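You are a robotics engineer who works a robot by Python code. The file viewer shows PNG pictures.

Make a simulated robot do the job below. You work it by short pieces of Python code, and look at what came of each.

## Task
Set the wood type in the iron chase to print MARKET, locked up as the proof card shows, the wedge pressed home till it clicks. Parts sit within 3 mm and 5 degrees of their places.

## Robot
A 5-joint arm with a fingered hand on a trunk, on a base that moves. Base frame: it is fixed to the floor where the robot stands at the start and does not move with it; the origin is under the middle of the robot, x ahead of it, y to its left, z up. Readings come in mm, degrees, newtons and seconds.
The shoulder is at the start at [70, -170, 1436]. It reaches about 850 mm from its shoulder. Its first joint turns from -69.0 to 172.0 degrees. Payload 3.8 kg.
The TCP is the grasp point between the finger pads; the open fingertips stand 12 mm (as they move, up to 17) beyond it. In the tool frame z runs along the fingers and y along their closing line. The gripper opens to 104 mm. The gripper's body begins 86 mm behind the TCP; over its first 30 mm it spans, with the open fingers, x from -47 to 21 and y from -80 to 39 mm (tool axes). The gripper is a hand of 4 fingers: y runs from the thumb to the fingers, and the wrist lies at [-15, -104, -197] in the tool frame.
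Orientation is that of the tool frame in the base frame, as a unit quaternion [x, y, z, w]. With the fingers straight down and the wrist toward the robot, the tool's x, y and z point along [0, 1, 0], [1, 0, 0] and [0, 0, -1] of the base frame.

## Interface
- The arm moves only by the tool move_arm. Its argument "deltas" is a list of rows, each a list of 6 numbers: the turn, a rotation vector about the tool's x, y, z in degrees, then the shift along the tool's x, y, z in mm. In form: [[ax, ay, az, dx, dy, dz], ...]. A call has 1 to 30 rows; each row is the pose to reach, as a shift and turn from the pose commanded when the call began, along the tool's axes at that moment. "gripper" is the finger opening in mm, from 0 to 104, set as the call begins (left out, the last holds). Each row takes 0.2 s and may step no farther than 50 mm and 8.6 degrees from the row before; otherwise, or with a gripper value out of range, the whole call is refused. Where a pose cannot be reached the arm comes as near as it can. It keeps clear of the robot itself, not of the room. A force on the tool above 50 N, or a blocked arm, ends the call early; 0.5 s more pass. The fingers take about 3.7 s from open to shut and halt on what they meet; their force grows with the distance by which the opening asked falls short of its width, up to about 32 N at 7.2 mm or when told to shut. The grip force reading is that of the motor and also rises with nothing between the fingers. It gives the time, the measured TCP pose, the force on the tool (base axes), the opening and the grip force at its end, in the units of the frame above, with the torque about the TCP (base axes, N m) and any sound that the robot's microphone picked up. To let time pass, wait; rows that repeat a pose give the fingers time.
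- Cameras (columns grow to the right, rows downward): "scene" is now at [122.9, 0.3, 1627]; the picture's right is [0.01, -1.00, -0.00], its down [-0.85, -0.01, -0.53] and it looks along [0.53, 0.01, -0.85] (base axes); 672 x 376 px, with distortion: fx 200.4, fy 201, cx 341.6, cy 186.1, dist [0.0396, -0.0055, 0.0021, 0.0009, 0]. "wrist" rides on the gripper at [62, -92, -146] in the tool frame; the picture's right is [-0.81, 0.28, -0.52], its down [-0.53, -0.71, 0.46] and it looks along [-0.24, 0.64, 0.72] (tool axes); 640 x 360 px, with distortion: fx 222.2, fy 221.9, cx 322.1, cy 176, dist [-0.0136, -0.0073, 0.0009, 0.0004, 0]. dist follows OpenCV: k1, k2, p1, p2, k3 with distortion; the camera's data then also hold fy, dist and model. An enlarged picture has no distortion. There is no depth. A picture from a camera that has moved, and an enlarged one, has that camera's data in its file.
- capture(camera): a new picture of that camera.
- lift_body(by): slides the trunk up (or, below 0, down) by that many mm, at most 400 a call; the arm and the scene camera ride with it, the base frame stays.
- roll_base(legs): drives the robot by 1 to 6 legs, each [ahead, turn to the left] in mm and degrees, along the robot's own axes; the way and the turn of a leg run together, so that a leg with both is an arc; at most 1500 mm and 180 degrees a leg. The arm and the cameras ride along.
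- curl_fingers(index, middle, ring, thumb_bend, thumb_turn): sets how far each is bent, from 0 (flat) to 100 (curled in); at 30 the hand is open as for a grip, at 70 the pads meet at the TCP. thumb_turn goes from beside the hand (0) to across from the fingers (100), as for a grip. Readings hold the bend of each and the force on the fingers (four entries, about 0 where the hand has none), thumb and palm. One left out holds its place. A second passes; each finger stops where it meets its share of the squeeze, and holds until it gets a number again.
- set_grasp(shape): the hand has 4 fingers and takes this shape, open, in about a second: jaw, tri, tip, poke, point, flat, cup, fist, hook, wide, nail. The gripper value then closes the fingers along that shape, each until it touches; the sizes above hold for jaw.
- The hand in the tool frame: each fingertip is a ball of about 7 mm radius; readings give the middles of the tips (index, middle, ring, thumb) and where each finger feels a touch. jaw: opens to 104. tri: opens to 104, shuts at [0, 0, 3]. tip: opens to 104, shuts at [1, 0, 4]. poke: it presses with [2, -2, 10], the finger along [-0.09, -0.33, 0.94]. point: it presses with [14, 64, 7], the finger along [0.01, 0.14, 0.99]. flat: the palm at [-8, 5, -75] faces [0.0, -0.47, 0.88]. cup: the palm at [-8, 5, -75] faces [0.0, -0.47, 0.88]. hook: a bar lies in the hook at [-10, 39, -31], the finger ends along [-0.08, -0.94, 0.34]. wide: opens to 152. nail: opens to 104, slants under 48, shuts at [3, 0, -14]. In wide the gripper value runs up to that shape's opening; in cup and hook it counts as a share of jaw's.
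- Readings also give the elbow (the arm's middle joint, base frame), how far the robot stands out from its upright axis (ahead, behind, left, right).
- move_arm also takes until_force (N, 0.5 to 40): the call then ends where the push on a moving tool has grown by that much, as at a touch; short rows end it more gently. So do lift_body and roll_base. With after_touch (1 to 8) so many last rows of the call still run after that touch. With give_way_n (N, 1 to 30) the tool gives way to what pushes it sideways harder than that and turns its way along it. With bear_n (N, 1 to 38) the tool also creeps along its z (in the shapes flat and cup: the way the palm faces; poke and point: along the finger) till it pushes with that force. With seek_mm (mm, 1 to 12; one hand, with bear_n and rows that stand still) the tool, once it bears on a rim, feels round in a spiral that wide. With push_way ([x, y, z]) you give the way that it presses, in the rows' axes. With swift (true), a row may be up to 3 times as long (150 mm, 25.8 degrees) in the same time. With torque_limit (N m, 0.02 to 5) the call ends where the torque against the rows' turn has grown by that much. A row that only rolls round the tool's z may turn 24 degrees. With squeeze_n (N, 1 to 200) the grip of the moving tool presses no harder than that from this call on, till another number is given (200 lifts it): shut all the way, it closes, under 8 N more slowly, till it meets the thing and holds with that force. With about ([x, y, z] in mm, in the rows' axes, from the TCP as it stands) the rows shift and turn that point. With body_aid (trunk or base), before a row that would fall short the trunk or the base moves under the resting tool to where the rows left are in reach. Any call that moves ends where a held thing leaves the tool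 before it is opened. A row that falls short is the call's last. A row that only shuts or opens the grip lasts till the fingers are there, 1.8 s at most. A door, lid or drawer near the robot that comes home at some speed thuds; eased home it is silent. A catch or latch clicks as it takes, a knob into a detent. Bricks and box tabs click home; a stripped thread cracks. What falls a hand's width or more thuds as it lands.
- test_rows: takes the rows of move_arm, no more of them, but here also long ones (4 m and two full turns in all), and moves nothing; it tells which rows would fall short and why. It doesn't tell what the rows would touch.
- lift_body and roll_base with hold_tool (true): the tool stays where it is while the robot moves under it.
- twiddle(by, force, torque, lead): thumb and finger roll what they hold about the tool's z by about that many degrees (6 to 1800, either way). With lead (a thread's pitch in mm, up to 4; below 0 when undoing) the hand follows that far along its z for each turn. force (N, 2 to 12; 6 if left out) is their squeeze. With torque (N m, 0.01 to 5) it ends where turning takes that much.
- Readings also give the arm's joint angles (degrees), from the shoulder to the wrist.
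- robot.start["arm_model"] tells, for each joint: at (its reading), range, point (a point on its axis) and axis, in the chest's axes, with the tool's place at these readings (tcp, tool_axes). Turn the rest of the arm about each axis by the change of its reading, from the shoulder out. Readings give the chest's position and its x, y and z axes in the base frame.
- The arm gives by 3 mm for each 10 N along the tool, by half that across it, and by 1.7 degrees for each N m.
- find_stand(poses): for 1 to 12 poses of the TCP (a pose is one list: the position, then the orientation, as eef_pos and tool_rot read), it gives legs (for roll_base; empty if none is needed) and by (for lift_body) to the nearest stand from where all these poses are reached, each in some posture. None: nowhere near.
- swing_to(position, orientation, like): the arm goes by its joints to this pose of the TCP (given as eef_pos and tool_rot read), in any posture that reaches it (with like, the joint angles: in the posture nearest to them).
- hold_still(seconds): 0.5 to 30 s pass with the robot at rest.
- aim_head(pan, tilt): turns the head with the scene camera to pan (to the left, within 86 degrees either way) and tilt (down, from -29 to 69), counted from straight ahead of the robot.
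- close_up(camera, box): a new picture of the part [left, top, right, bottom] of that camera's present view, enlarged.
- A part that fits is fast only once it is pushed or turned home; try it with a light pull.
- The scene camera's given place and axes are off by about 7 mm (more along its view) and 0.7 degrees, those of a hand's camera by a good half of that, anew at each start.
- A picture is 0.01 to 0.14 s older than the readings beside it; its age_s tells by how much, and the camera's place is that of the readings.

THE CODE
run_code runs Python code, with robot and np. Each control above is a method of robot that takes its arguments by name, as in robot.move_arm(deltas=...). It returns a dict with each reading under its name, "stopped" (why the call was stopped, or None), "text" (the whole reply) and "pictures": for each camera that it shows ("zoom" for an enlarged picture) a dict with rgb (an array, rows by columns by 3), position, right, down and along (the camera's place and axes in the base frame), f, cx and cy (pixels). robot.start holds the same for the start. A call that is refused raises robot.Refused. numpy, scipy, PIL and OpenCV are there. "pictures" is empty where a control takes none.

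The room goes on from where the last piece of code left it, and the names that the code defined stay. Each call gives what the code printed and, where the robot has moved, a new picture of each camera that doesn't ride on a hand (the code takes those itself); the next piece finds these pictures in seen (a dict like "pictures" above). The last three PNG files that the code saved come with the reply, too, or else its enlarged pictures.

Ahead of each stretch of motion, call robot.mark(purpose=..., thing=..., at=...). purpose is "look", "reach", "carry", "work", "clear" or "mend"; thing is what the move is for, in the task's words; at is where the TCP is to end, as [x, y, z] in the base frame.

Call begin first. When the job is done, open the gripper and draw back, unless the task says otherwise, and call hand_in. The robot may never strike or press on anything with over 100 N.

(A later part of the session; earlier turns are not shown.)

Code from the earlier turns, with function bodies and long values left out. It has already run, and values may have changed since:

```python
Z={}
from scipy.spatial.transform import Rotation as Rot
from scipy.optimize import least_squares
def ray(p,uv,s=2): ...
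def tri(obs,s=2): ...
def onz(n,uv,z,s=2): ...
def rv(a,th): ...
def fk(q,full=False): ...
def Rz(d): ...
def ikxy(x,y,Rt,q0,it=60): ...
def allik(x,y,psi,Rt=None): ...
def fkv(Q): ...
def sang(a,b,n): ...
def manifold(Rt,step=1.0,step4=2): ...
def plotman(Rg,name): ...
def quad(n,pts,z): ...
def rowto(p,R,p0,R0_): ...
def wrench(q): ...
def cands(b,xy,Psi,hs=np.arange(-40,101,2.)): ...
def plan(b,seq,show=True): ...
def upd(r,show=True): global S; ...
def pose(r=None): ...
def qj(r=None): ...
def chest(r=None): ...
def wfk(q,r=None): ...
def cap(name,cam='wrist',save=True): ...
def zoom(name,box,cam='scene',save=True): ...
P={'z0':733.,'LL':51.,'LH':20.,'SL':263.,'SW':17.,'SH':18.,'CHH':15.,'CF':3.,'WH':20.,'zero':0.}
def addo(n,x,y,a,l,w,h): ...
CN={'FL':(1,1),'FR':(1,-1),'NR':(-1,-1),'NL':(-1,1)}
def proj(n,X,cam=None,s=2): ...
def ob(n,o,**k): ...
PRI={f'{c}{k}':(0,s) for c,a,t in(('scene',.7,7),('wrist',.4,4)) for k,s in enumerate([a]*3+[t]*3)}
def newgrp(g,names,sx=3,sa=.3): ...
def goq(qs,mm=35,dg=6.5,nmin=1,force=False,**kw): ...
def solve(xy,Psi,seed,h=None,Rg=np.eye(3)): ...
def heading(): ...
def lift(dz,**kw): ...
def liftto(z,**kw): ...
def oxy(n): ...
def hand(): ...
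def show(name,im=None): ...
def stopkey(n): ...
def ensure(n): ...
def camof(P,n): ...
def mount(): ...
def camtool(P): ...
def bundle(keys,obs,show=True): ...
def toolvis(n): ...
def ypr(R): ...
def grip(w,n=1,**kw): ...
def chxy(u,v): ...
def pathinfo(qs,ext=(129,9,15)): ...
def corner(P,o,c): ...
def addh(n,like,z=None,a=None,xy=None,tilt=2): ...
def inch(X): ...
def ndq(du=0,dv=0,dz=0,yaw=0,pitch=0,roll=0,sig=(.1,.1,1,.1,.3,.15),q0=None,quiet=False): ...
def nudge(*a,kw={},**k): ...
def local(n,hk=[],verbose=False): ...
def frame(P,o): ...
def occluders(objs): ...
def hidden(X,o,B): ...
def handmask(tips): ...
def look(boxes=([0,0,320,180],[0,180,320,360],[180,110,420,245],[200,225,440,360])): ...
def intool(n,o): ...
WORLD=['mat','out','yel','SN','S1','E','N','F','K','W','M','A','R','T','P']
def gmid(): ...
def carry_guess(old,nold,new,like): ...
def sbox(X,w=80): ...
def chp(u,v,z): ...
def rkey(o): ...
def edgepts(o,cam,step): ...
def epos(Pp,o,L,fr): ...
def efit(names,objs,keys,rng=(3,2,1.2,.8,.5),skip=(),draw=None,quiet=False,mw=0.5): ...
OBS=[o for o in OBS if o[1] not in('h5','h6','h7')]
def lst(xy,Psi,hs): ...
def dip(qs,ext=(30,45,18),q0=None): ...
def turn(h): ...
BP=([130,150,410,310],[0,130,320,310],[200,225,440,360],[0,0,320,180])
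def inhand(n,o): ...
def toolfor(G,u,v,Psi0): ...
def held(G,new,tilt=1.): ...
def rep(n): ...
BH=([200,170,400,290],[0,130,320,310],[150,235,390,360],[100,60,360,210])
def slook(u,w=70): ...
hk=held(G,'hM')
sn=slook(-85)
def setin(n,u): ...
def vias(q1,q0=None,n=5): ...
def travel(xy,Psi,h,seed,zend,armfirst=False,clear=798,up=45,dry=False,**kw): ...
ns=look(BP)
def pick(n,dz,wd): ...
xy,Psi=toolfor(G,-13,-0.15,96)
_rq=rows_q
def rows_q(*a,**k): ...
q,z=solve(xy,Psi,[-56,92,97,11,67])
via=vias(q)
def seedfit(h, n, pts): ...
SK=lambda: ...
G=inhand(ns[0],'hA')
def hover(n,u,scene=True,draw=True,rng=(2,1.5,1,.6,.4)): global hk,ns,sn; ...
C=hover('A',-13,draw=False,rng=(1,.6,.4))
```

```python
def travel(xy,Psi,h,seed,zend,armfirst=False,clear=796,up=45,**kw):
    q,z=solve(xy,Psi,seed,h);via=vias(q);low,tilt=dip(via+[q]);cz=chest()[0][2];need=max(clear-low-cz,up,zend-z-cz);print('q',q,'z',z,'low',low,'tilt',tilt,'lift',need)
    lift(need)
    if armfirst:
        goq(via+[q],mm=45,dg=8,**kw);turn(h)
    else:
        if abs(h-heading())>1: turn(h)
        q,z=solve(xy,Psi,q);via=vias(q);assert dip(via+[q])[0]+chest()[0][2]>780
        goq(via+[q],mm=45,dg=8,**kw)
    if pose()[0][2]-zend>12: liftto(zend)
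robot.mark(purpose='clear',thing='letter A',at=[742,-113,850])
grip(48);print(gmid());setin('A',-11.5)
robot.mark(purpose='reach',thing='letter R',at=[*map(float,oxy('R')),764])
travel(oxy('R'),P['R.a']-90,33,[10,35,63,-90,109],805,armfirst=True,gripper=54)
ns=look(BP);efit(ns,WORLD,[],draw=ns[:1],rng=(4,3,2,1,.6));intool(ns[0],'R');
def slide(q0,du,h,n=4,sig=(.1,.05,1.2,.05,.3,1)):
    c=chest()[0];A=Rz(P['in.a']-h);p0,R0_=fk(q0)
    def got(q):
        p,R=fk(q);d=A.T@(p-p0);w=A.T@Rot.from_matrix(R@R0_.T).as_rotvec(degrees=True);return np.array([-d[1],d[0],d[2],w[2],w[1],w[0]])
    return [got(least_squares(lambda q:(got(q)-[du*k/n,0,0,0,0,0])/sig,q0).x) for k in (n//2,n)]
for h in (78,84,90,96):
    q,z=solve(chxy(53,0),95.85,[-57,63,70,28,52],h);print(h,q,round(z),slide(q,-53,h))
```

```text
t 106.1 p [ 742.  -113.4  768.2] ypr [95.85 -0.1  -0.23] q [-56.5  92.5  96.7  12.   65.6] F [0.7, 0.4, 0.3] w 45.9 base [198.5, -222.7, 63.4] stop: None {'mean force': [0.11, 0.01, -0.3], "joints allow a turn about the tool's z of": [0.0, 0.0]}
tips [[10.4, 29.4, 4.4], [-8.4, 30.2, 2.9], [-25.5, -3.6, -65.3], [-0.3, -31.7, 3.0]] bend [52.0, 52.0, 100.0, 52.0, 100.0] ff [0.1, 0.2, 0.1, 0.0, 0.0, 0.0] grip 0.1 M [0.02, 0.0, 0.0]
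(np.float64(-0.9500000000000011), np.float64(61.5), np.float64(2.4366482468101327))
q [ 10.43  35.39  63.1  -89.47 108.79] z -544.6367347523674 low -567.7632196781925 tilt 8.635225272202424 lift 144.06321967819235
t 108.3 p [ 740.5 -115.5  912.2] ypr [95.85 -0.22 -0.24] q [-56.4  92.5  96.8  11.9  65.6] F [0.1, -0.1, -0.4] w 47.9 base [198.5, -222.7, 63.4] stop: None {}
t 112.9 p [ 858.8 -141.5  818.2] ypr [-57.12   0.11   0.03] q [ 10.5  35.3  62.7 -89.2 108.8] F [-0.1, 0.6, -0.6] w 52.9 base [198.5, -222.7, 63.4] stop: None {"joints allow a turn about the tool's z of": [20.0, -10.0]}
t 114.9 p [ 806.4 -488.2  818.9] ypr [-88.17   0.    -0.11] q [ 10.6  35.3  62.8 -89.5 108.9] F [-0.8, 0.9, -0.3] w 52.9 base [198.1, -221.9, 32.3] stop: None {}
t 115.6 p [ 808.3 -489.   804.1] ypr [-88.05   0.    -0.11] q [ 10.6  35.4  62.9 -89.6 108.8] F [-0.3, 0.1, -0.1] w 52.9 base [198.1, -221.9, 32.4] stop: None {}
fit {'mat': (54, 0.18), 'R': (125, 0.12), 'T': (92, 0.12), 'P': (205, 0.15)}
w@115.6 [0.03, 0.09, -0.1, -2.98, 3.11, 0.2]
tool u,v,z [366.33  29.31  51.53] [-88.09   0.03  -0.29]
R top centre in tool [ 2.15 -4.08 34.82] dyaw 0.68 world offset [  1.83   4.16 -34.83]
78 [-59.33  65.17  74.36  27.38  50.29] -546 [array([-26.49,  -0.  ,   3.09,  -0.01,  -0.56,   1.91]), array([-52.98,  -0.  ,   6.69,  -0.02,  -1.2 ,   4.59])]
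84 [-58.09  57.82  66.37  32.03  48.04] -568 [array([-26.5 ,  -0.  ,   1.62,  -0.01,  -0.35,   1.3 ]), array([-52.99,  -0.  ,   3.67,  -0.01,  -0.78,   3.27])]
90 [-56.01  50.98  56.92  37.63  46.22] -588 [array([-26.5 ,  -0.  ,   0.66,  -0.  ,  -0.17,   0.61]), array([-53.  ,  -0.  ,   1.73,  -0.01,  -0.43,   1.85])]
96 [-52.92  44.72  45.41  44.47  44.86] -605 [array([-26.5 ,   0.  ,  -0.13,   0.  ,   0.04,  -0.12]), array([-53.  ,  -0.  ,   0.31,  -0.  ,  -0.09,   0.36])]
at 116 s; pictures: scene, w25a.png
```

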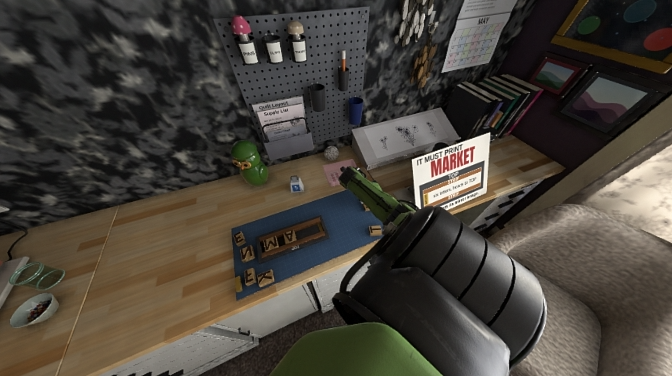

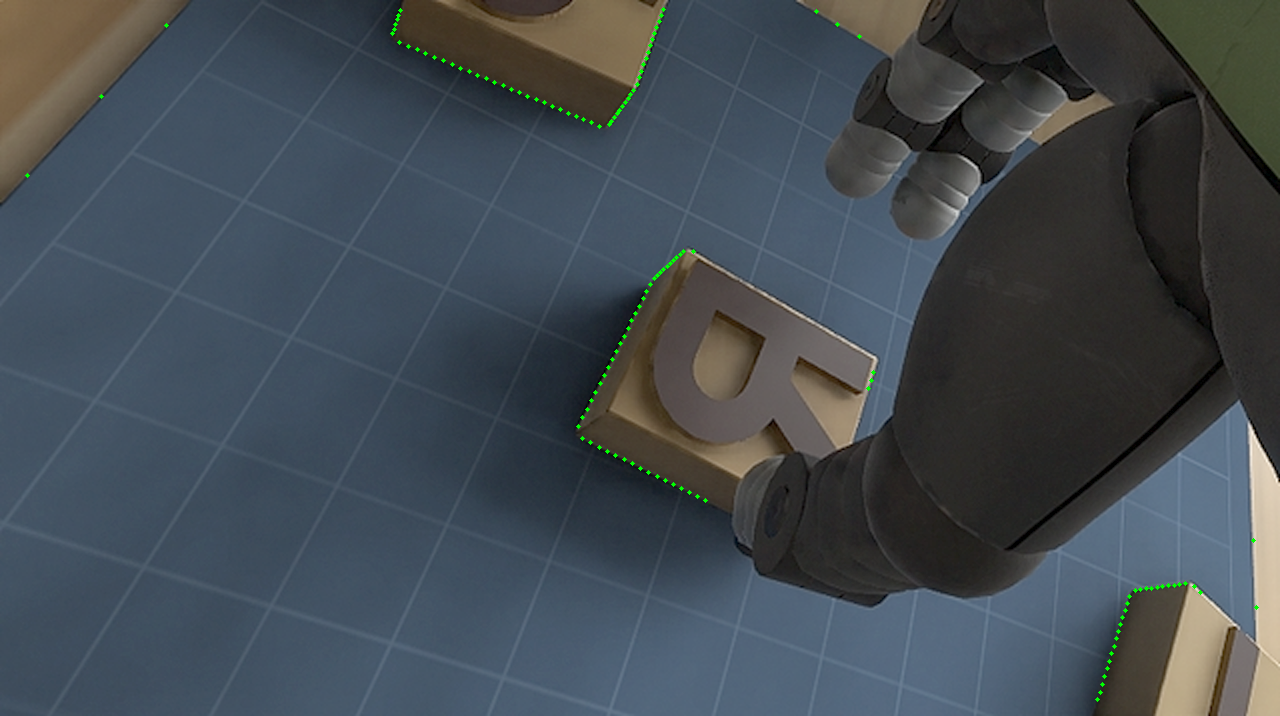

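```python
def centre(n,off=np.zeros(2),dzmax=0):
    d,dy=intool(ns[0],n);e=Rz(-P['in.a'])[:2,:2]@(d[:2]+off);q0=qj();q=ndq(-e[1],e[0],0,dy,0,0,sig=(.3,.3,4,.1,.2,.2));dz=fk(q)[0][2]-fk(q0)[0][2];goq(q);return -d[2]+dz
def pick(n,dz,wd,guard=False):
    global ns
    lift(-dz,until_force=6) if guard else lift(-dz)
    grip(0,squeeze_n=10);print(gmid());assert abs(gmid()[1]-wd-10)<3
    ns=look(BP);efit(ns,WORLD,[],rng=(4,3,2,1,.6),skip=[n]+SK(),quiet=True)
    p,R=toolvis(ns[0]);x=R.T@(np.r_[oxy(n),p[2]]-p);P[n+'.x'],P[n+'.y']=oxy(n)+R[:2,1]*(gmid()[0]+.3-x[1])
    efit(ns,WORLD,[n+'.x',n+'.y',n+'.a'],rng=(1.5,1,.6),skip=SK());intool(ns[0],n);WORLD.remove(n)
    return inhand(ns[0],n)
dz=centre('R');G=pick('R',dz+5,38)
xy,Psi=toolfor(G,53,0,96)
robot.mark(purpose='carry',thing='letter R',at=[*map(float,xy),769])
travel(xy,Psi,93,[-55,48,51,41,45],792);hand()
C=hover('R',53,scene=False)
zoom('stest',sbox(chp(0,0,20),100));
```

```text
R top centre in tool [ 2.15 -4.08 34.82] dyaw 0.68 world offset [  1.83   4.16 -34.83]
nudge u,v,z,yaw,pitch,roll [-3.93  2.22  3.94  0.68 -0.02  0.15] dq [ 0.04 -0.    1.04 -0.63 -0.56]
t 116.0 p [ 808.2 -485.4  808. ] ypr [-87.71   0.    -0.23] q [ 10.6  35.3  63.7 -90.1 108.4] F [0.1, -0.9, -0.5] w 52.9 base [198.1, -221.9, 32.4] stop: None {"joints allow a turn about the tool's z of": [20.0, -10.0]}
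t 117.1 p [ 809.2 -486.1  765.1] ypr [-87.71   0.    -0.11] q [ 10.7  35.4  63.7 -90.2 108.4] F [0.3, 0.0, 1.0] w 52.9 base [198.1, -221.9, 32.4] stop: None {}
t 118.8 p [ 807.8 -484.2  764.5] ypr [-87.71   0.12  -0.11] q [ 10.7  35.3  63.7 -90.2 108.4] F [-0.6, -0.1, 0.3] w 31.4 base [198.1, -221.9, 32.4] stop: None {'mean force': [0.09, 0.03, 0.12], 'touch': [[7.9, 18.2, 4.3], [-9.0, 18.2, 4.2], None, [0.5, -20.1, 3.1]], "joints allow a turn about the tool's z of": [20.0, -10.0]}
tips [[8.3, 23.0, 4.4], [-9.0, 22.4, 4.3], [-24.2, -7.7, -60.7], [-0.1, -25.4, 2.4]] bend [57.0, 58.0, 99.0, 57.0, 100.0] ff [5.3, 4.5, 0.0, 0.0, 9.5, 0.0] grip 9.6 M [0.01, 0.0, 0.0]
(np.float64(-1.3499999999999996), np.float64(48.099999999999994), np.float64(-1.986340695882204))
fit {'mat': (30, 0.07), 'R': (87, 0.13), 'T': (71, 0.07), 'P': (139, 0.13)}
w@118.8 [0.02, 0.06, -0.03, -1.61, 1.56, 0.43]
tool u,v,z [361.9   30.85  11.92] [-87.53   0.21  -0.16]
R top centre in tool [ 0.63 -0.7  -4.78] dyaw -0.75 world offset [0.61 0.71 4.78]
q [-55.01  48.07  51.61  41.31  45.17] z -594.7993811190337 low -643.5620539177798 tilt 3.526647358967211 lift 133.06205391777985
t 121.0 p [ 808.5 -484.4  896.6] ypr [-87.59   0.12  -0.23] q [ 10.6  35.3  63.9 -90.3 108.4] F [-0.3, 0.0, -0.1] w 31.6 base [198.1, -221.9, 32.4] stop: None {'touch': [[8.6, 18.5, 4.3], [-8.8, 18.0, 4.0], None, [-0.2, -20.2, 2.9]]}
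t 124.1 p [741.1 166.5 897.2] ypr [-27.99   0.22  -0.14] q [ 10.4  35.4  64.2 -90.2 108.1] F [-0.4, -0.5, -1.7] w 31.6 base [199.4, -218.9, 91.4] stop: None {'touch': [[8.7, 18.0, 4.9], [-8.8, 18.5, 3.9], None, [0.5, -19.5, 2.8]]}
t 128.3 p [ 746.8 -177.7  847.2] ypr [96.54 -0.24  0.1 ] q [-55.6  49.6  54.3  39.7  45.6] F [0.5, 0.1, 0.1] w 32.2 base [199.4, -218.9, 91.4] stop: None {'touch': [[8.1, 18.2, 3.7], [-7.8, 18.4, 4.0], None, [0.6, -20.2, 2.9]], "joints allow a turn about the tool's z of": [0.0, 0.0]}
t 129.6 p [ 747.8 -178.1  791.8] ypr [96.54 -0.24  0.1 ] q [-55.6  49.6  54.3  39.6  45.7] F [-0.2, 0.3, -0.4] w 31.1 base [199.4, -218.9, 91.4] stop: None {'touch': [[9.3, 18.1, 3.6], [-8.4, 17.6, 4.3], None, [0.2, -19.8, 2.9]]}
tips [[8.9, 22.9, 3.8], [-8.5, 23.5, 5.2], [-24.5, -3.5, -65.4], [0.3, -25.7, 2.7]] bend [58.0, 58.0, 100.0, 56.0, 100.0] ff [4.6, 4.8, 0.0, 0.1, 9.3, 0.0] grip 9.9 M [0.01, 0.02, -0.01]
fit {'out': (139, 0.18), 'SN': (128, 0.23), 'SF': (30, 0.15), 'hR': (102, 0.16), 'mat': (26, 0.98), 'yel': (86, 0.12), 'N': (34, 0.06), 'F': (44, 0.3), 'K': (65, 0.13)}
w@129.6 [0.04, 0.0, -0.05, 1.0, 1.59, 0.4]
tool u,v,z [51.39  1.33 39.91] [96.39 -0.09  0.08]
hR centre u,v,z [52.25  0.29 23.84] yaw 0.74 pitch,roll [0.78 0.25] sd [0.05, 0.13, 0.19, 0.14]
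    corners [[71.6, -24.5, 24.1], [33.5, -25.0, 24.3], [32.9, 25.1, 23.6], [71.0, 25.6, 23.4]]
at 130 s; pictures: scene, w27a.png, stest.png
```

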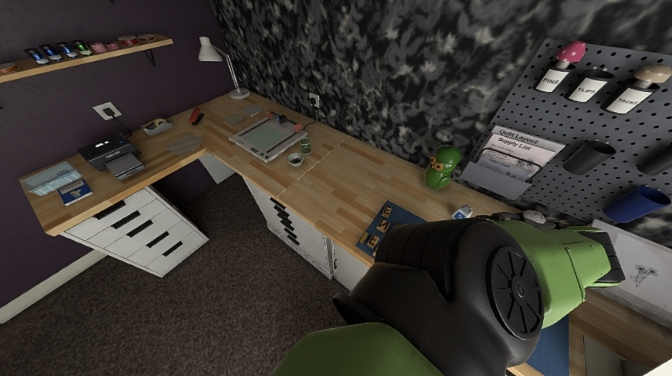

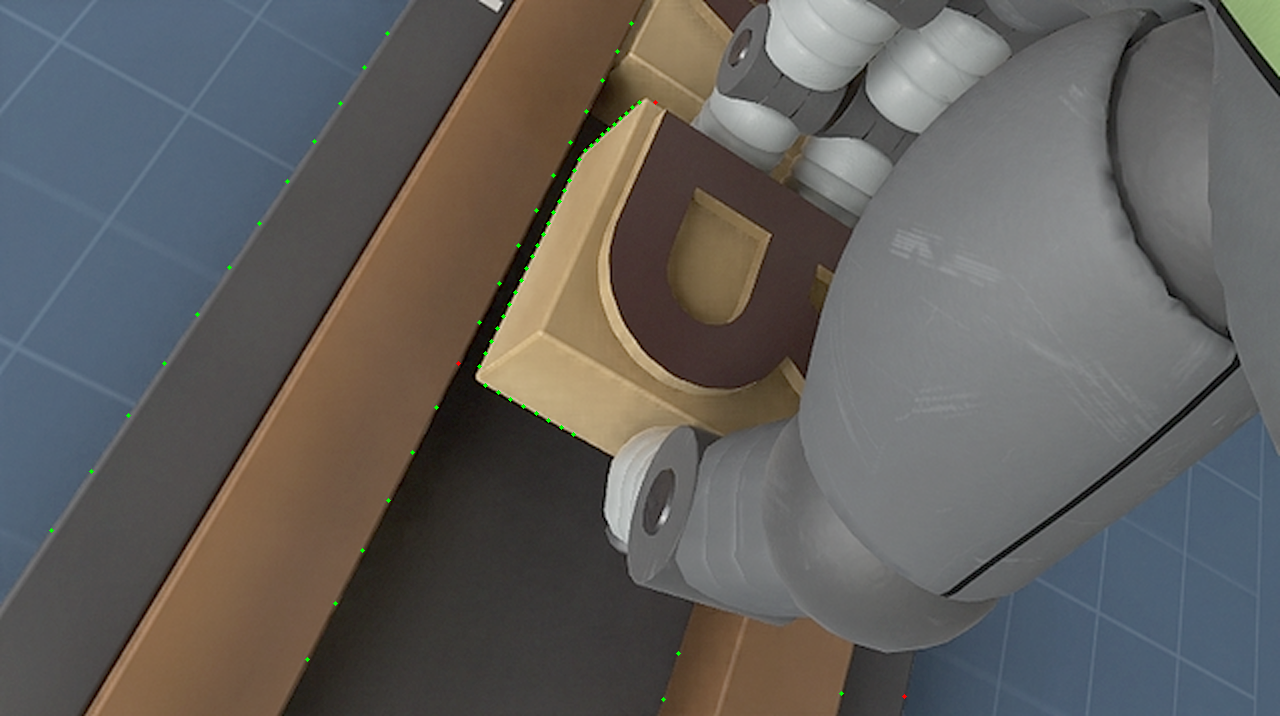

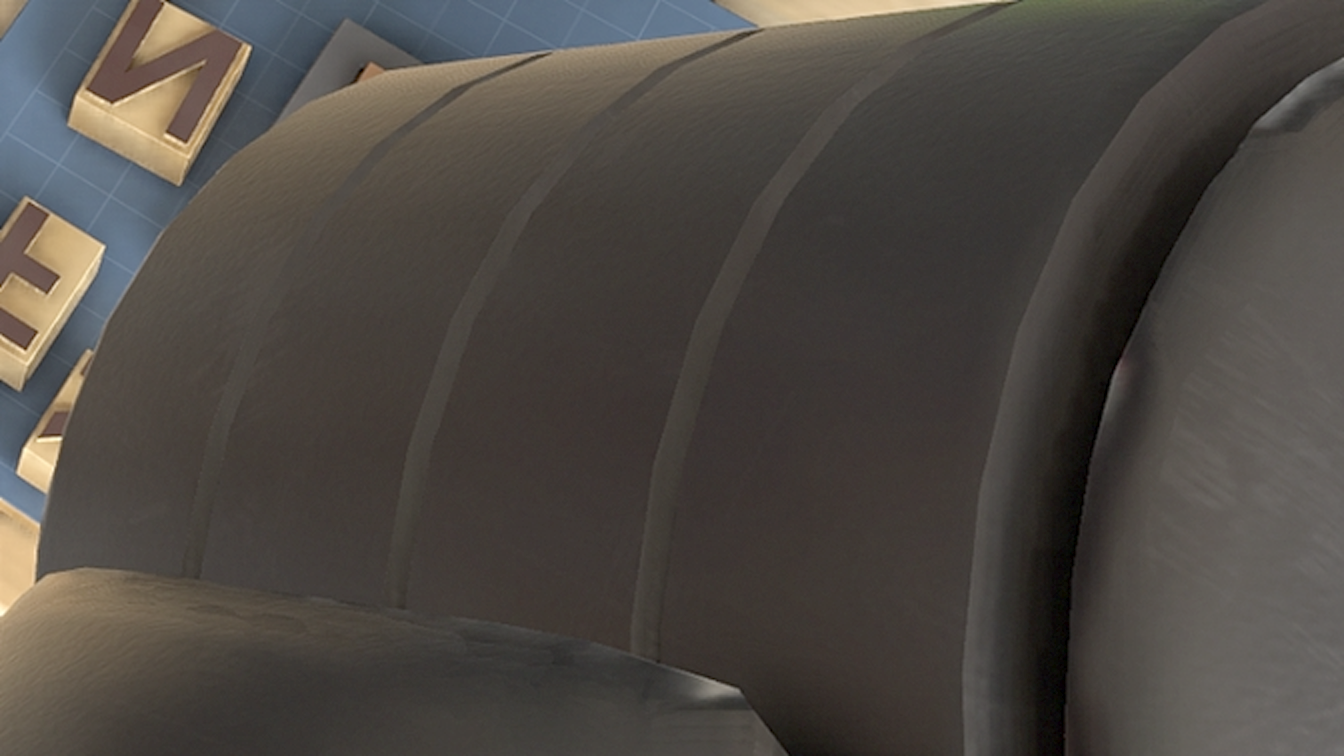

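```python
G=inhand(ns[0],'hR')
nudge(0,-0.3,0,-0.7,-0.3,0,sig=(.5,.05,1,.05,.2,.3))
C=hover('R',53,scene=False,rng=(1,.6,.4))
assert C[:,1].max()<25.55 and C[:,1].min()>-25.7
r=lift(-C[:,2].mean()+0.8,until_force=4);hand()
assert r['stopped'] is None
def slideu(fast,slow,F=3,sig=(.1,.05,1.2,.05,.3,1),dv=0):
    q0=qj();p0,R0_=fk(q0);n=int(np.ceil(fast/4.8));us=np.r_[np.linspace(0,fast,n+1)[1:],fast+np.arange(1,slow+.1)]
    rows=[rowto(*fk(ndq(-u,dv*u/us[-1],sig=sig,quiet=u!=us[-1])),p0,R0_) for u in us]
    t=robot.test_rows(deltas=rows)['text'];assert t.startswith('every'),t
    a=pose()[0];upd(robot.move_arm(deltas=rows,until_force=F));hand();print('moved',inch(pose()[0])-inch(a))
slideu(45,12)
ns=look(([230,110,430,230],)+BH[1:]);efit(ns,WORLD,[],skip=SK(),rng=(3,2,1,.6));show(ns[0])
```

```text
nudge u,v,z,yaw,pitch,roll [-0.01 -0.3  -1.77 -0.69  0.01 -0.18] dq [ 0.19 -0.22  0.08 -0.61  0.35]
t 130.1 p [ 745.8 -178.3  791.6] ypr [95.96 -0.01  0.11] q [-55.3  49.4  54.3  39.2  45.8] F [0.1, 0.1, -0.3] w 31.1 base [199.4, -218.9, 91.4] stop: None {'touch': [[8.4, 18.3, 3.2], [-7.9, 18.4, 4.9], None, [-0.3, -20.1, 3.7]], "joints allow a turn about the tool's z of": [0.0, 0.0]}
fit {'out': (158, 0.21), 'SN': (127, 0.23), 'SF': (29, 0.11), 'hR': (102, 0.17), 'mat': (26, 1.03), 'yel': (84, 0.12), 'N': (34, 0.08), 'F': (44, 0.18), 'K': (65, 0.13)}
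w@130.1 [0.07, 0.01, 0.05, 1.33, 1.81, 1.61]
tool u,v,z [50.74  0.65 38.27] [95.86 -0.09  0.03]
hR centre u,v,z [51.59 -0.39 22.07] yaw 0.24 pitch,roll [0.9  0.06] sd [0.05, 0.13, 0.18, 0.14]
    corners [[70.8, -25.3, 22.4], [32.6, -25.5, 22.5], [32.4, 24.6, 21.7], [70.6, 24.7, 21.7]]
t 131.8 p [ 747.1 -177.8  769.2] ypr [95.96 -0.01  0.11] q [-55.3  49.4  54.3  39.2  45.8] F [-0.7, -0.7, -0.1] w 31.2 base [199.4, -218.9, 91.4] stop: None {'touch': [[8.9, 18.2, 3.8], [-8.9, 17.3, 3.9], None, [-0.3, -20.2, 3.1]]}
tips [[7.3, 21.2, 4.2], [-8.8, 22.3, 3.7], [-24.5, -3.5, -65.4], [0.3, -25.7, 2.7]] bend [58.0, 58.0, 100.0, 56.0, 100.0] ff [4.5, 5.6, 0.0, 0.0, 10.0, 0.0] grip 10.3 M [-0.04, 0.02, 0.03]
nudge u,v,z,yaw,pitch,roll [-57.    -0.     1.47  -0.01  -0.38   1.82] dq [ 2.16  2.24  6.   -6.36  2.11]
t 134.8 p [ 742.4 -133.9  771.1] ypr [95.73 -1.02 -0.28] q [-54.   51.4  59.6  33.5  47.9] F [0.2, -0.5, 1.4] w 31.2 base [199.4, -218.9, 91.4] stop: stopped in row 12: the force on the tool changed by as much as was asked; the commanded pose now lies on the row's line, as far along as the tool got {'touch': [[7.8, 17.0, 3.9], [-9.2, 16.9, 3.7], None, [-0.1, -21.3, 2.7]], "joints allow a turn about the tool's z of": [0.0, 0.0], 'stopped in row 12': "the force on the tool changed by as much as was asked; the commanded pose now lies on the row's line, as far along as the tool got"}
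tips [[7.3, 21.2, 4.2], [-8.8, 22.3, 3.7], [-24.5, -3.5, -65.4], [0.3, -25.7, 2.7]] bend [58.0, 59.0, 100.0, 56.0, 100.0] ff [4.3, 7.7, 0.1, 0.0, 10.3, 0.1] grip 9.5 M [0.08, 0.02, 0.0]
moved [-44.15  -0.2    1.9 ]
fit {'mat': (22, 1.12), 'out': (130, 0.24), 'SN': (95, 0.45), 'E': (2, 0.45), 'SF': (19, 0.19), 'N': (28, 0.05), 'F': (44, 0.3), 'K': (66, 0.08)}
w@134.8 [0.04, 0.05, -0.05, 0.55, 1.54, -0.95]
tool u,v,z [ 7.32  0.91 17.94] [95.73 -1.1  -0.23]
at 135 s; pictures: scene, w28a.png, w29a.png
```

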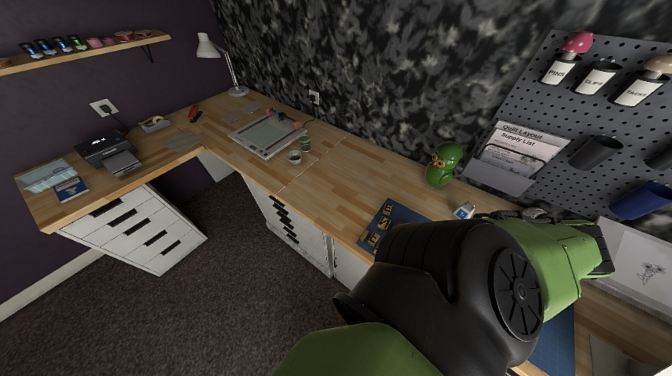

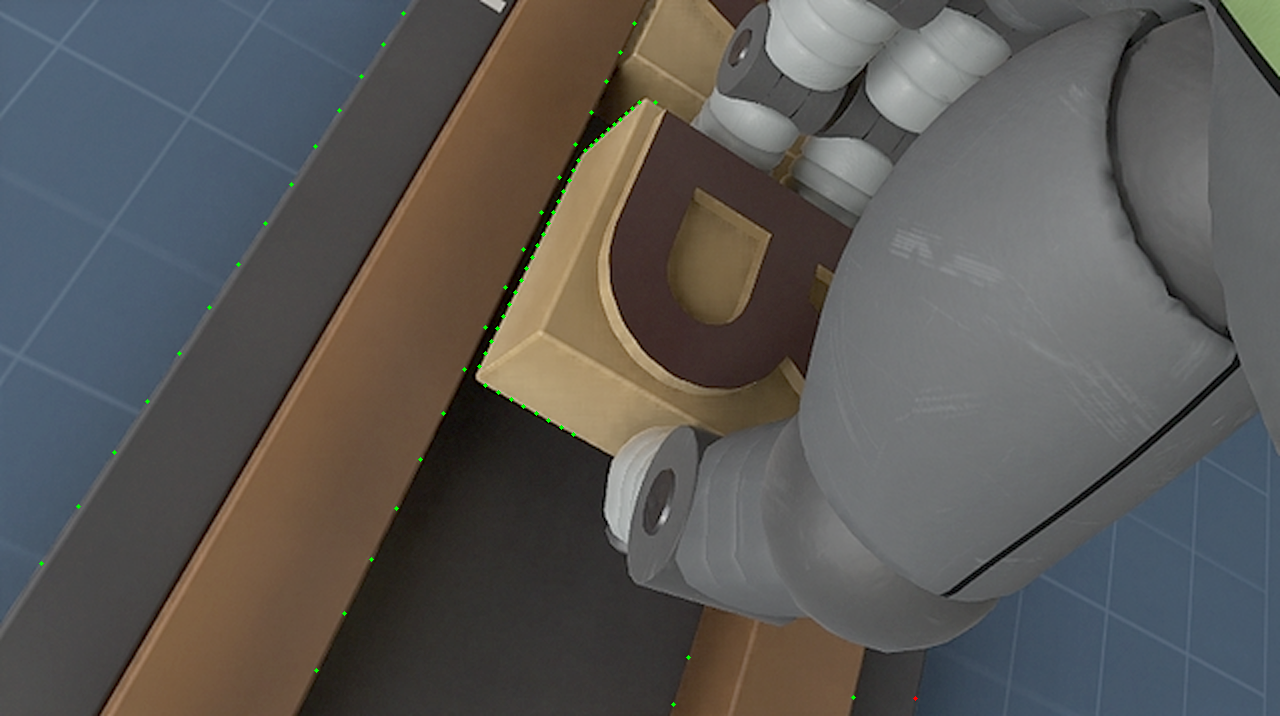

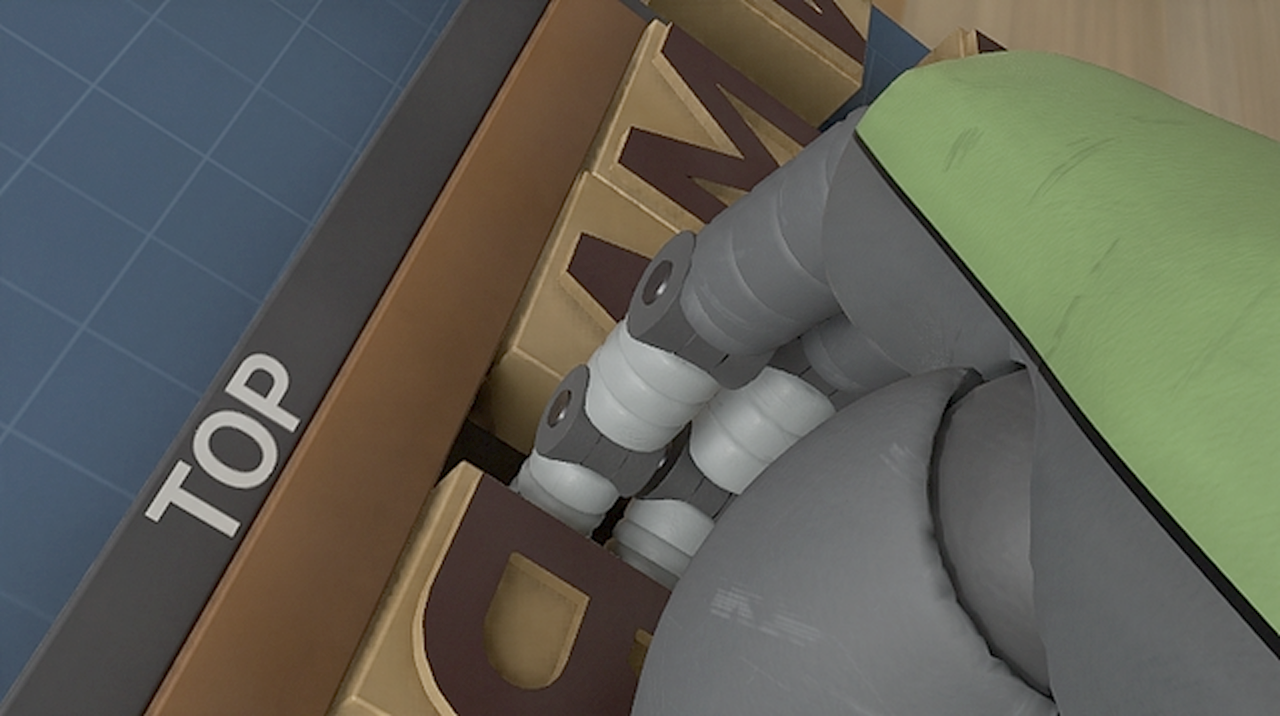

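```python
def topuv(n,uv,h=None):
    o,R=camof(P,n);p=Z[n];d=R@[((uv[0]+.5)/2-.5-p['cx'])/p['f'],((uv[1]+.5)/2-.5-p['cy'])/p['f'],1];z=P['z0']+P['CF']+(P['LH'] if h is None else h);return inch(o+d*(z-o[2])/d[2])
print([topuv(ns[0],uv) for uv in((653,19),(585,171),(506,348))])
robot.mark(purpose='clear',thing='letter R',at=[743,-138,770])
nudge(3.5,0,-1.3,sig=(.1,.05,.3,.05,.3,1),kw=dict(gripper=42,nmin=3));hand();print(gmid())
setin('M',-104.5);setin('A',-57.5);setin('R',11)
print('K');lst(oxy('K'),P['K.a'],np.arange(70,110,4.))
for h in (78,84,90):
    q,z=solve(chxy(77,0),95.85,[-57,63,70,28,52],h);print(h,q,round(z),slide(q,-28,h))
```

```text
[array([-126.43,  -25.72,   20.7 ]), array([-76.92, -25.42,  20.7 ]), array([-33.08, -25.12,  20.7 ])]
nudge u,v,z,yaw,pitch,roll [ 3.5  -0.   -1.28 -0.   -0.08  0.29] dq [ 0.3  -0.53 -0.97  0.93 -0.56]
t 135.9 p [ 742.5 -138.5  769.7] ypr [95.73 -1.02 -0.17] q [-54.   51.   59.   34.1  47.5] F [0.0, -1.4, -0.3] w 40.4 base [199.4, -218.9, 91.4] stop: None {'touch': [None, [-7.8, 45.8, -1.7], None, None], "joints allow a turn about the tool's z of": [0.0, 0.0]}
tips [[9.0, 27.3, 4.3], [-8.4, 26.4, 2.9], [-24.5, -3.5, -65.4], [-0.2, -30.5, 3.3]] bend [54.0, 56.0, 100.0, 53.0, 100.0] ff [0.0, 1.4, 0.0, 0.0, 0.1, 0.1] grip 0.0 M [0.05, -0.02, -0.03]
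(np.float64(-1.8249999999999993), np.float64(57.35), np.float64(-2.9609361341637572))
K
   [  82.  -32.   44.  136. -102.  100. -423.    8.] w [ 0.37 -0.13  0.25] [0.04 0.88 0.06] 72
   [  86.  -38.   47.  132.  -97.  108. -449.   12.] w [ 0.36 -0.06  0.27] [-0.08  0.89 -0.02] 70
   [  90.  -44.   49.  129.  -92.  116. -470.   15.] w [0.34 0.   0.27] [-0.19  0.88 -0.09] 68
   [  94.  -49.   50.  126.  -88.  123. -486.   17.] w [0.32 0.06 0.27] [-0.29  0.84 -0.16] 68
   [  98.  -53.   51.  124.  -85.  129. -500.   13.] w [-0.29 -0.11 -0.26] [ 0.39 -0.8   0.22] 68
   [ 102.  -57.   51.  122.  -82.  135. -510.    9.] w [-0.26 -0.16 -0.25] [ 0.47 -0.74  0.28] 68
78 [-59.78  63.27  71.04  30.89  48.36] -550 [array([-14.  ,  -0.  ,   1.16,  -0.  ,  -0.22,   0.55]), array([-28.  ,  -0.  ,   2.52,  -0.01,  -0.48,   1.33])]
84 [-58.39  56.13  62.86  35.71  46.33] -570 [array([-14.  ,  -0.  ,   0.47,  -0.  ,  -0.11,   0.29]), array([-28.  ,  -0.  ,   1.11,  -0.  ,  -0.25,   0.76])]
90 [-56.16  49.48  53.13  41.51  44.72] -588 [array([-14.  ,   0.  ,  -0.05,   0.  ,   0.01,  -0.03]), array([-28.  ,  -0.  ,   0.11,  -0.  ,  -0.03,   0.09])]
at 136 s; pictures: scene
```

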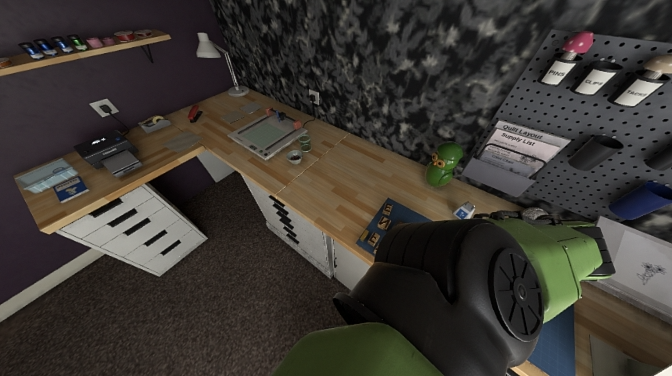

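```python
nudge(2.5,0,1,sig=(.1,.05,.5,.05,.3,1));hand()
robot.mark(purpose='reach',thing='letter K',at=[*map(float,oxy('K')),764])
travel(oxy('K'),P['K.a'],heading(),[-45,49,128,-91,118],808,gripper=55)
ns=look(BP);efit(ns,WORLD,[],draw=ns[:1],rng=(4,3,2,1,.6),skip=SK());intool(ns[0],'K');cap('wf');
```

```text
nudge u,v,z,yaw,pitch,roll [ 2.5   0.    0.92  0.    0.12 -0.48] dq [-0.53  0.27  0.34 -0.26  0.32]
t 136.4 p [ 742.2 -141.   770.7] ypr [95.73 -0.91 -0.16] q [-54.1  51.1  58.8  34.5  47.5] F [-0.2, -1.1, 0.5] w 41.4 base [199.4, -218.9, 91.4] stop: None {'touch': [None, [-8.2, 47.3, -1.6], None, None], "joints allow a turn about the tool's z of": [0.0, 0.0]}
tips [[9.0, 27.3, 4.3], [-9.5, 28.7, 3.6], [-24.5, -3.5, -65.4], [-0.2, -30.5, 3.3]] bend [54.0, 53.0, 100.0, 53.0, 100.0] ff [0.1, 1.0, 0.0, 0.0, 0.0, 0.0] grip 0.0 M [0.0, -0.01, -0.04]
q [-45.58  49.12 128.18 -90.55 118.4 ] z -476.44785293248435 low -616.5797614486211 tilt 10.41067386715135 lift 50.679761448620866
t 137.6 p [ 742.  -140.   821.6] ypr [95.73 -1.02 -0.28] q [-54.1  50.9  58.9  34.2  47.4] F [-0.5, -0.7, -0.2] w 41.8 base [199.4, -218.9, 91.4] stop: None {}
t 141.0 p [607.6 -12.4 939.4] ypr [ 7.22 -0.09  0.08] q [-46.1  49.7 128.6 -90.5 118.8] F [0.2, 0.8, 0.0] w 53.0 base [199.3, -218.9, 91.4] stop: None {"joints allow a turn about the tool's z of": [0.0, 0.0]}
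t 143.0 p [607.  -12.2 807.3] ypr [ 7.22 -0.09  0.08] q [-45.9  49.6 128.7 -90.6 118.7] F [0.9, -0.8, -0.2] w 53.0 base [199.4, -218.9, 91.4] stop: None {}
fit {'mat': (95, 0.14), 'out': (72, 0.2), 'N': (176, 0.12), 'F': (190, 0.1), 'K': (114, 0.1), 'E': (86, 0.07)}
w@143.0 [-0.04, -0.01, -0.05, -1.65, -0.01, 0.97]
tool u,v,z [-127.66 -121.75   55.45] [ 7.2  -0.   -0.01]
K top centre in tool [-1.17  0.94 38.75] dyaw -0.26 world offset [  1.09  -1.05 -38.75]
at 143 s; pictures: scene, w30a.png, wf.png
```

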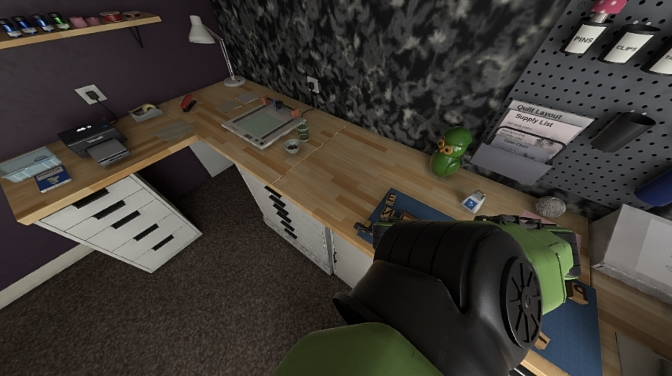

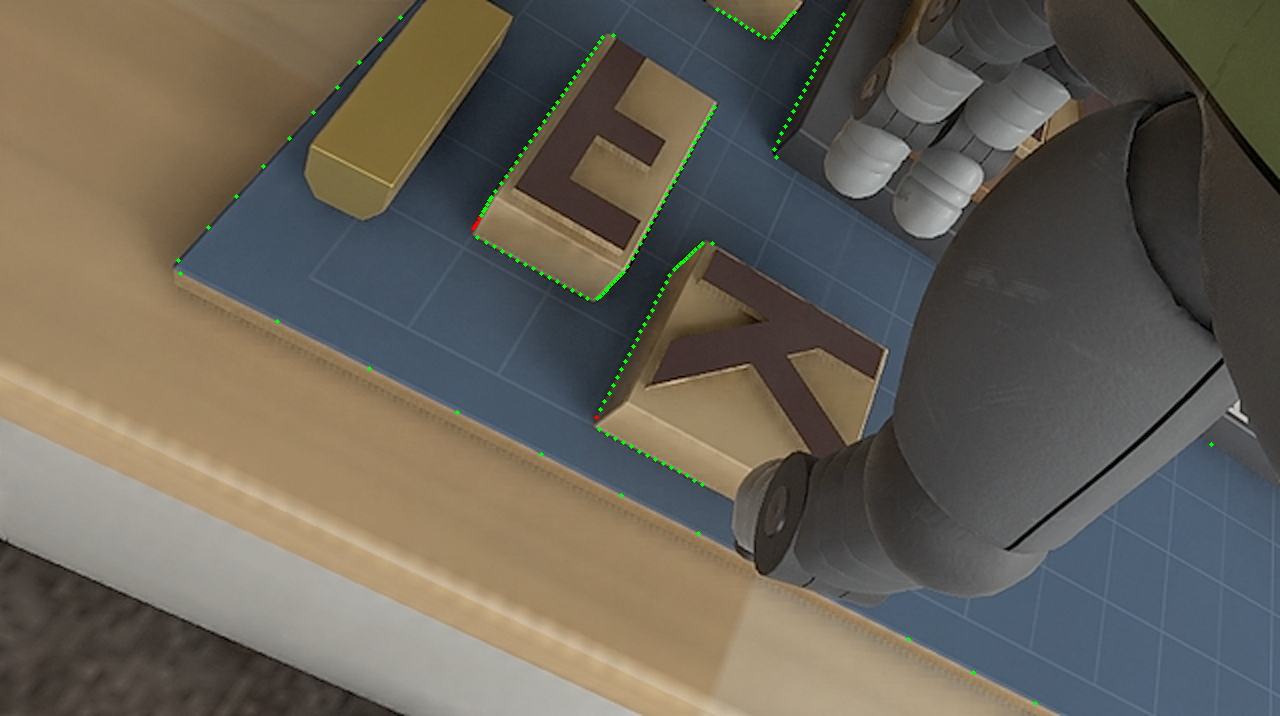

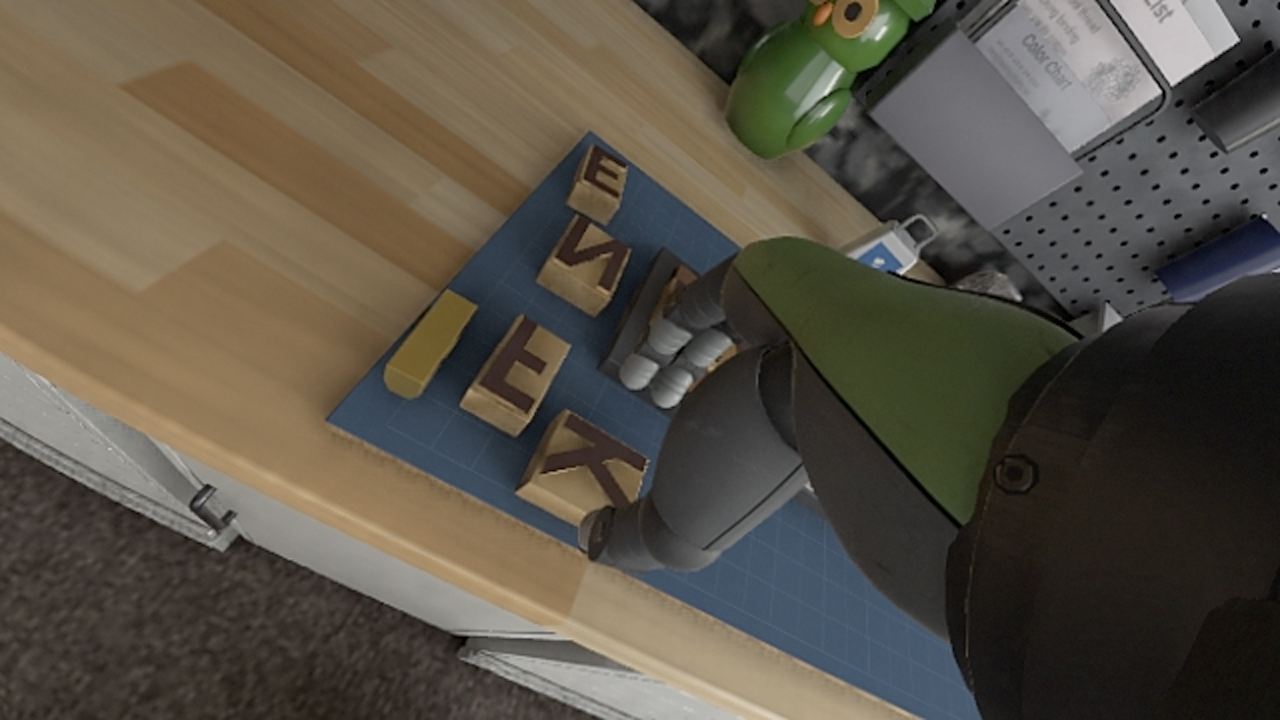

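```python
zoom('wW',[165,138,275,205],'wrist')
G=pick('K',38.75+5,40)
xy,Psi=toolfor(G,80,0,96)
robot.mark(purpose='carry',thing='letter K',at=[*map(float,xy),769])
travel(xy,Psi-0.6,heading(),[-56,49,53,41,45],793);hand()
C=hover('K',80,scene=False)
zoom('wline',[250,90,430,200],'wrist');
```

```text
t 144.2 p [607.  -12.4 763.9] ypr [ 7.22 -0.09  0.08] q [-45.9  49.5 128.7 -90.6 118.7] F [-0.1, 0.4, 0.3] w 53.0 base [199.4, -218.9, 91.4] stop: None {}
t 145.7 p [607.4 -12.5 763.5] ypr [ 7.22 -0.09  0.08] q [-45.9  49.5 128.6 -90.5 118.7] F [0.7, 0.3, 0.1] w 34.1 base [199.4, -218.9, 91.4] stop: None {'mean force': [0.33, 0.03, -0.07], 'touch': [[7.9, 19.8, 3.5], [-8.1, 20.0, 4.3], None, [0.9, -20.2, 3.0]], "joints allow a turn about the tool's z of": [0.0, 0.0]}
tips [[7.5, 24.6, 4.4], [-8.2, 25.6, 2.9], [-24.0, -6.6, -61.2], [0.1, -26.5, 3.0]] bend [56.0, 57.0, 99.0, 57.0, 100.0] ff [4.9, 4.8, 0.0, 0.0, 9.4, 0.0] grip 9.9 M [0.01, -0.03, 0.0]
(np.float64(-0.6999999999999993), np.float64(51.6), np.float64(3.644489512771559))
fit {'mat': (80, 0.12), 'out': (10, 0.25), 'F': (204, 0.1), 'K': (86, 0.13), 'N': (72, 0.12), 'E': (41, 0.08)}
w@145.7 [-0.04, -0.01, 0.03, 0.18, -0.11, 0.54]
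tool u,v,z [-127.21 -121.52   10.68] [7.19 0.04 0.04]
K top centre in tool [-0.61  0.03 -6.02] dyaw -0.34 world offset [ 0.11 -0.61  6.02]
q [-55.32  47.57  49.67  43.67  44.27] z -592.8283351814869 low -624.4538041353344 tilt 12.305323877436775 lift 182.4538041353344
t 148.3 p [607.9 -13.1 945.9] ypr [ 7.13 -0.09  0.08] q [-45.9  49.6 128.7 -90.7 118.7] F [-0.7, -0.3, -0.3] w 34.1 base [199.4, -218.9, 91.4] stop: None {'touch': [[8.8, 19.2, 4.0], [-8.9, 18.7, 4.3], None, [-0.2, -20.8, 2.9]]}
t 151.9 p [ 748.3 -206.2  826.1] ypr [95.73 -0.22 -0.24] q [-55.2  47.3  49.7  43.7  43.8] F [0.0, 0.0, -1.0] w 35.6 base [199.3, -218.9, 91.4] stop: None {'touch': [[7.6, 19.6, 3.7], [-9.1, 18.9, 4.2], None, [0.3, -21.0, 3.0]], "joints allow a turn about the tool's z of": [0.0, 0.0]}
t 152.8 p [ 748.3 -207.5  791.8] ypr [95.62  0.01 -0.11] q [-55.1  47.2  49.8  43.3  43.8] F [-0.2, -0.3, -0.4] w 35.6 base [199.3, -218.9, 91.4] stop: None {'touch': [[7.8, 19.1, 3.8], [-8.9, 19.3, 3.8], None, [-1.1, -20.9, 3.5]]}
tips [[7.7, 23.4, 2.7], [-9.3, 24.7, 3.6], [-24.9, -4.9, -64.7], [-0.7, -26.1, 2.9]] bend [57.0, 57.0, 100.0, 56.0, 100.0] ff [4.7, 5.0, 0.0, 0.0, 9.7, 0.0] grip 10.2 M [0.01, -0.02, 0.03]
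fit {'out': (179, 0.17), 'yel': (85, 0.18), 'SN': (108, 0.22), 'SF': (16, 0.46), 'hK': (102, 0.18), 'mat': (26, 1.1), 'N': (26, 0.1), 'F': (50, 0.05)}
w@152.8 [0.05, 0.05, 0.08, 0.69, 1.42, -0.23]
tool u,v,z [79.26 -0.62 39.15] [95.58 -0.07 -0.28]
hK centre u,v,z [79.45  1.11 24.48] yaw 0.63 pitch,roll [-0.44  0.09] sd [0.05, 0.13, 0.17, 0.13]
    corners [[59.7, -24.1, 24.3], [59.1, 25.9, 24.7], [99.2, 26.4, 24.6], [99.8, -23.7, 24.3]]
at 153 s; pictures: scene, wW.png, w32a.png, wline.png
```

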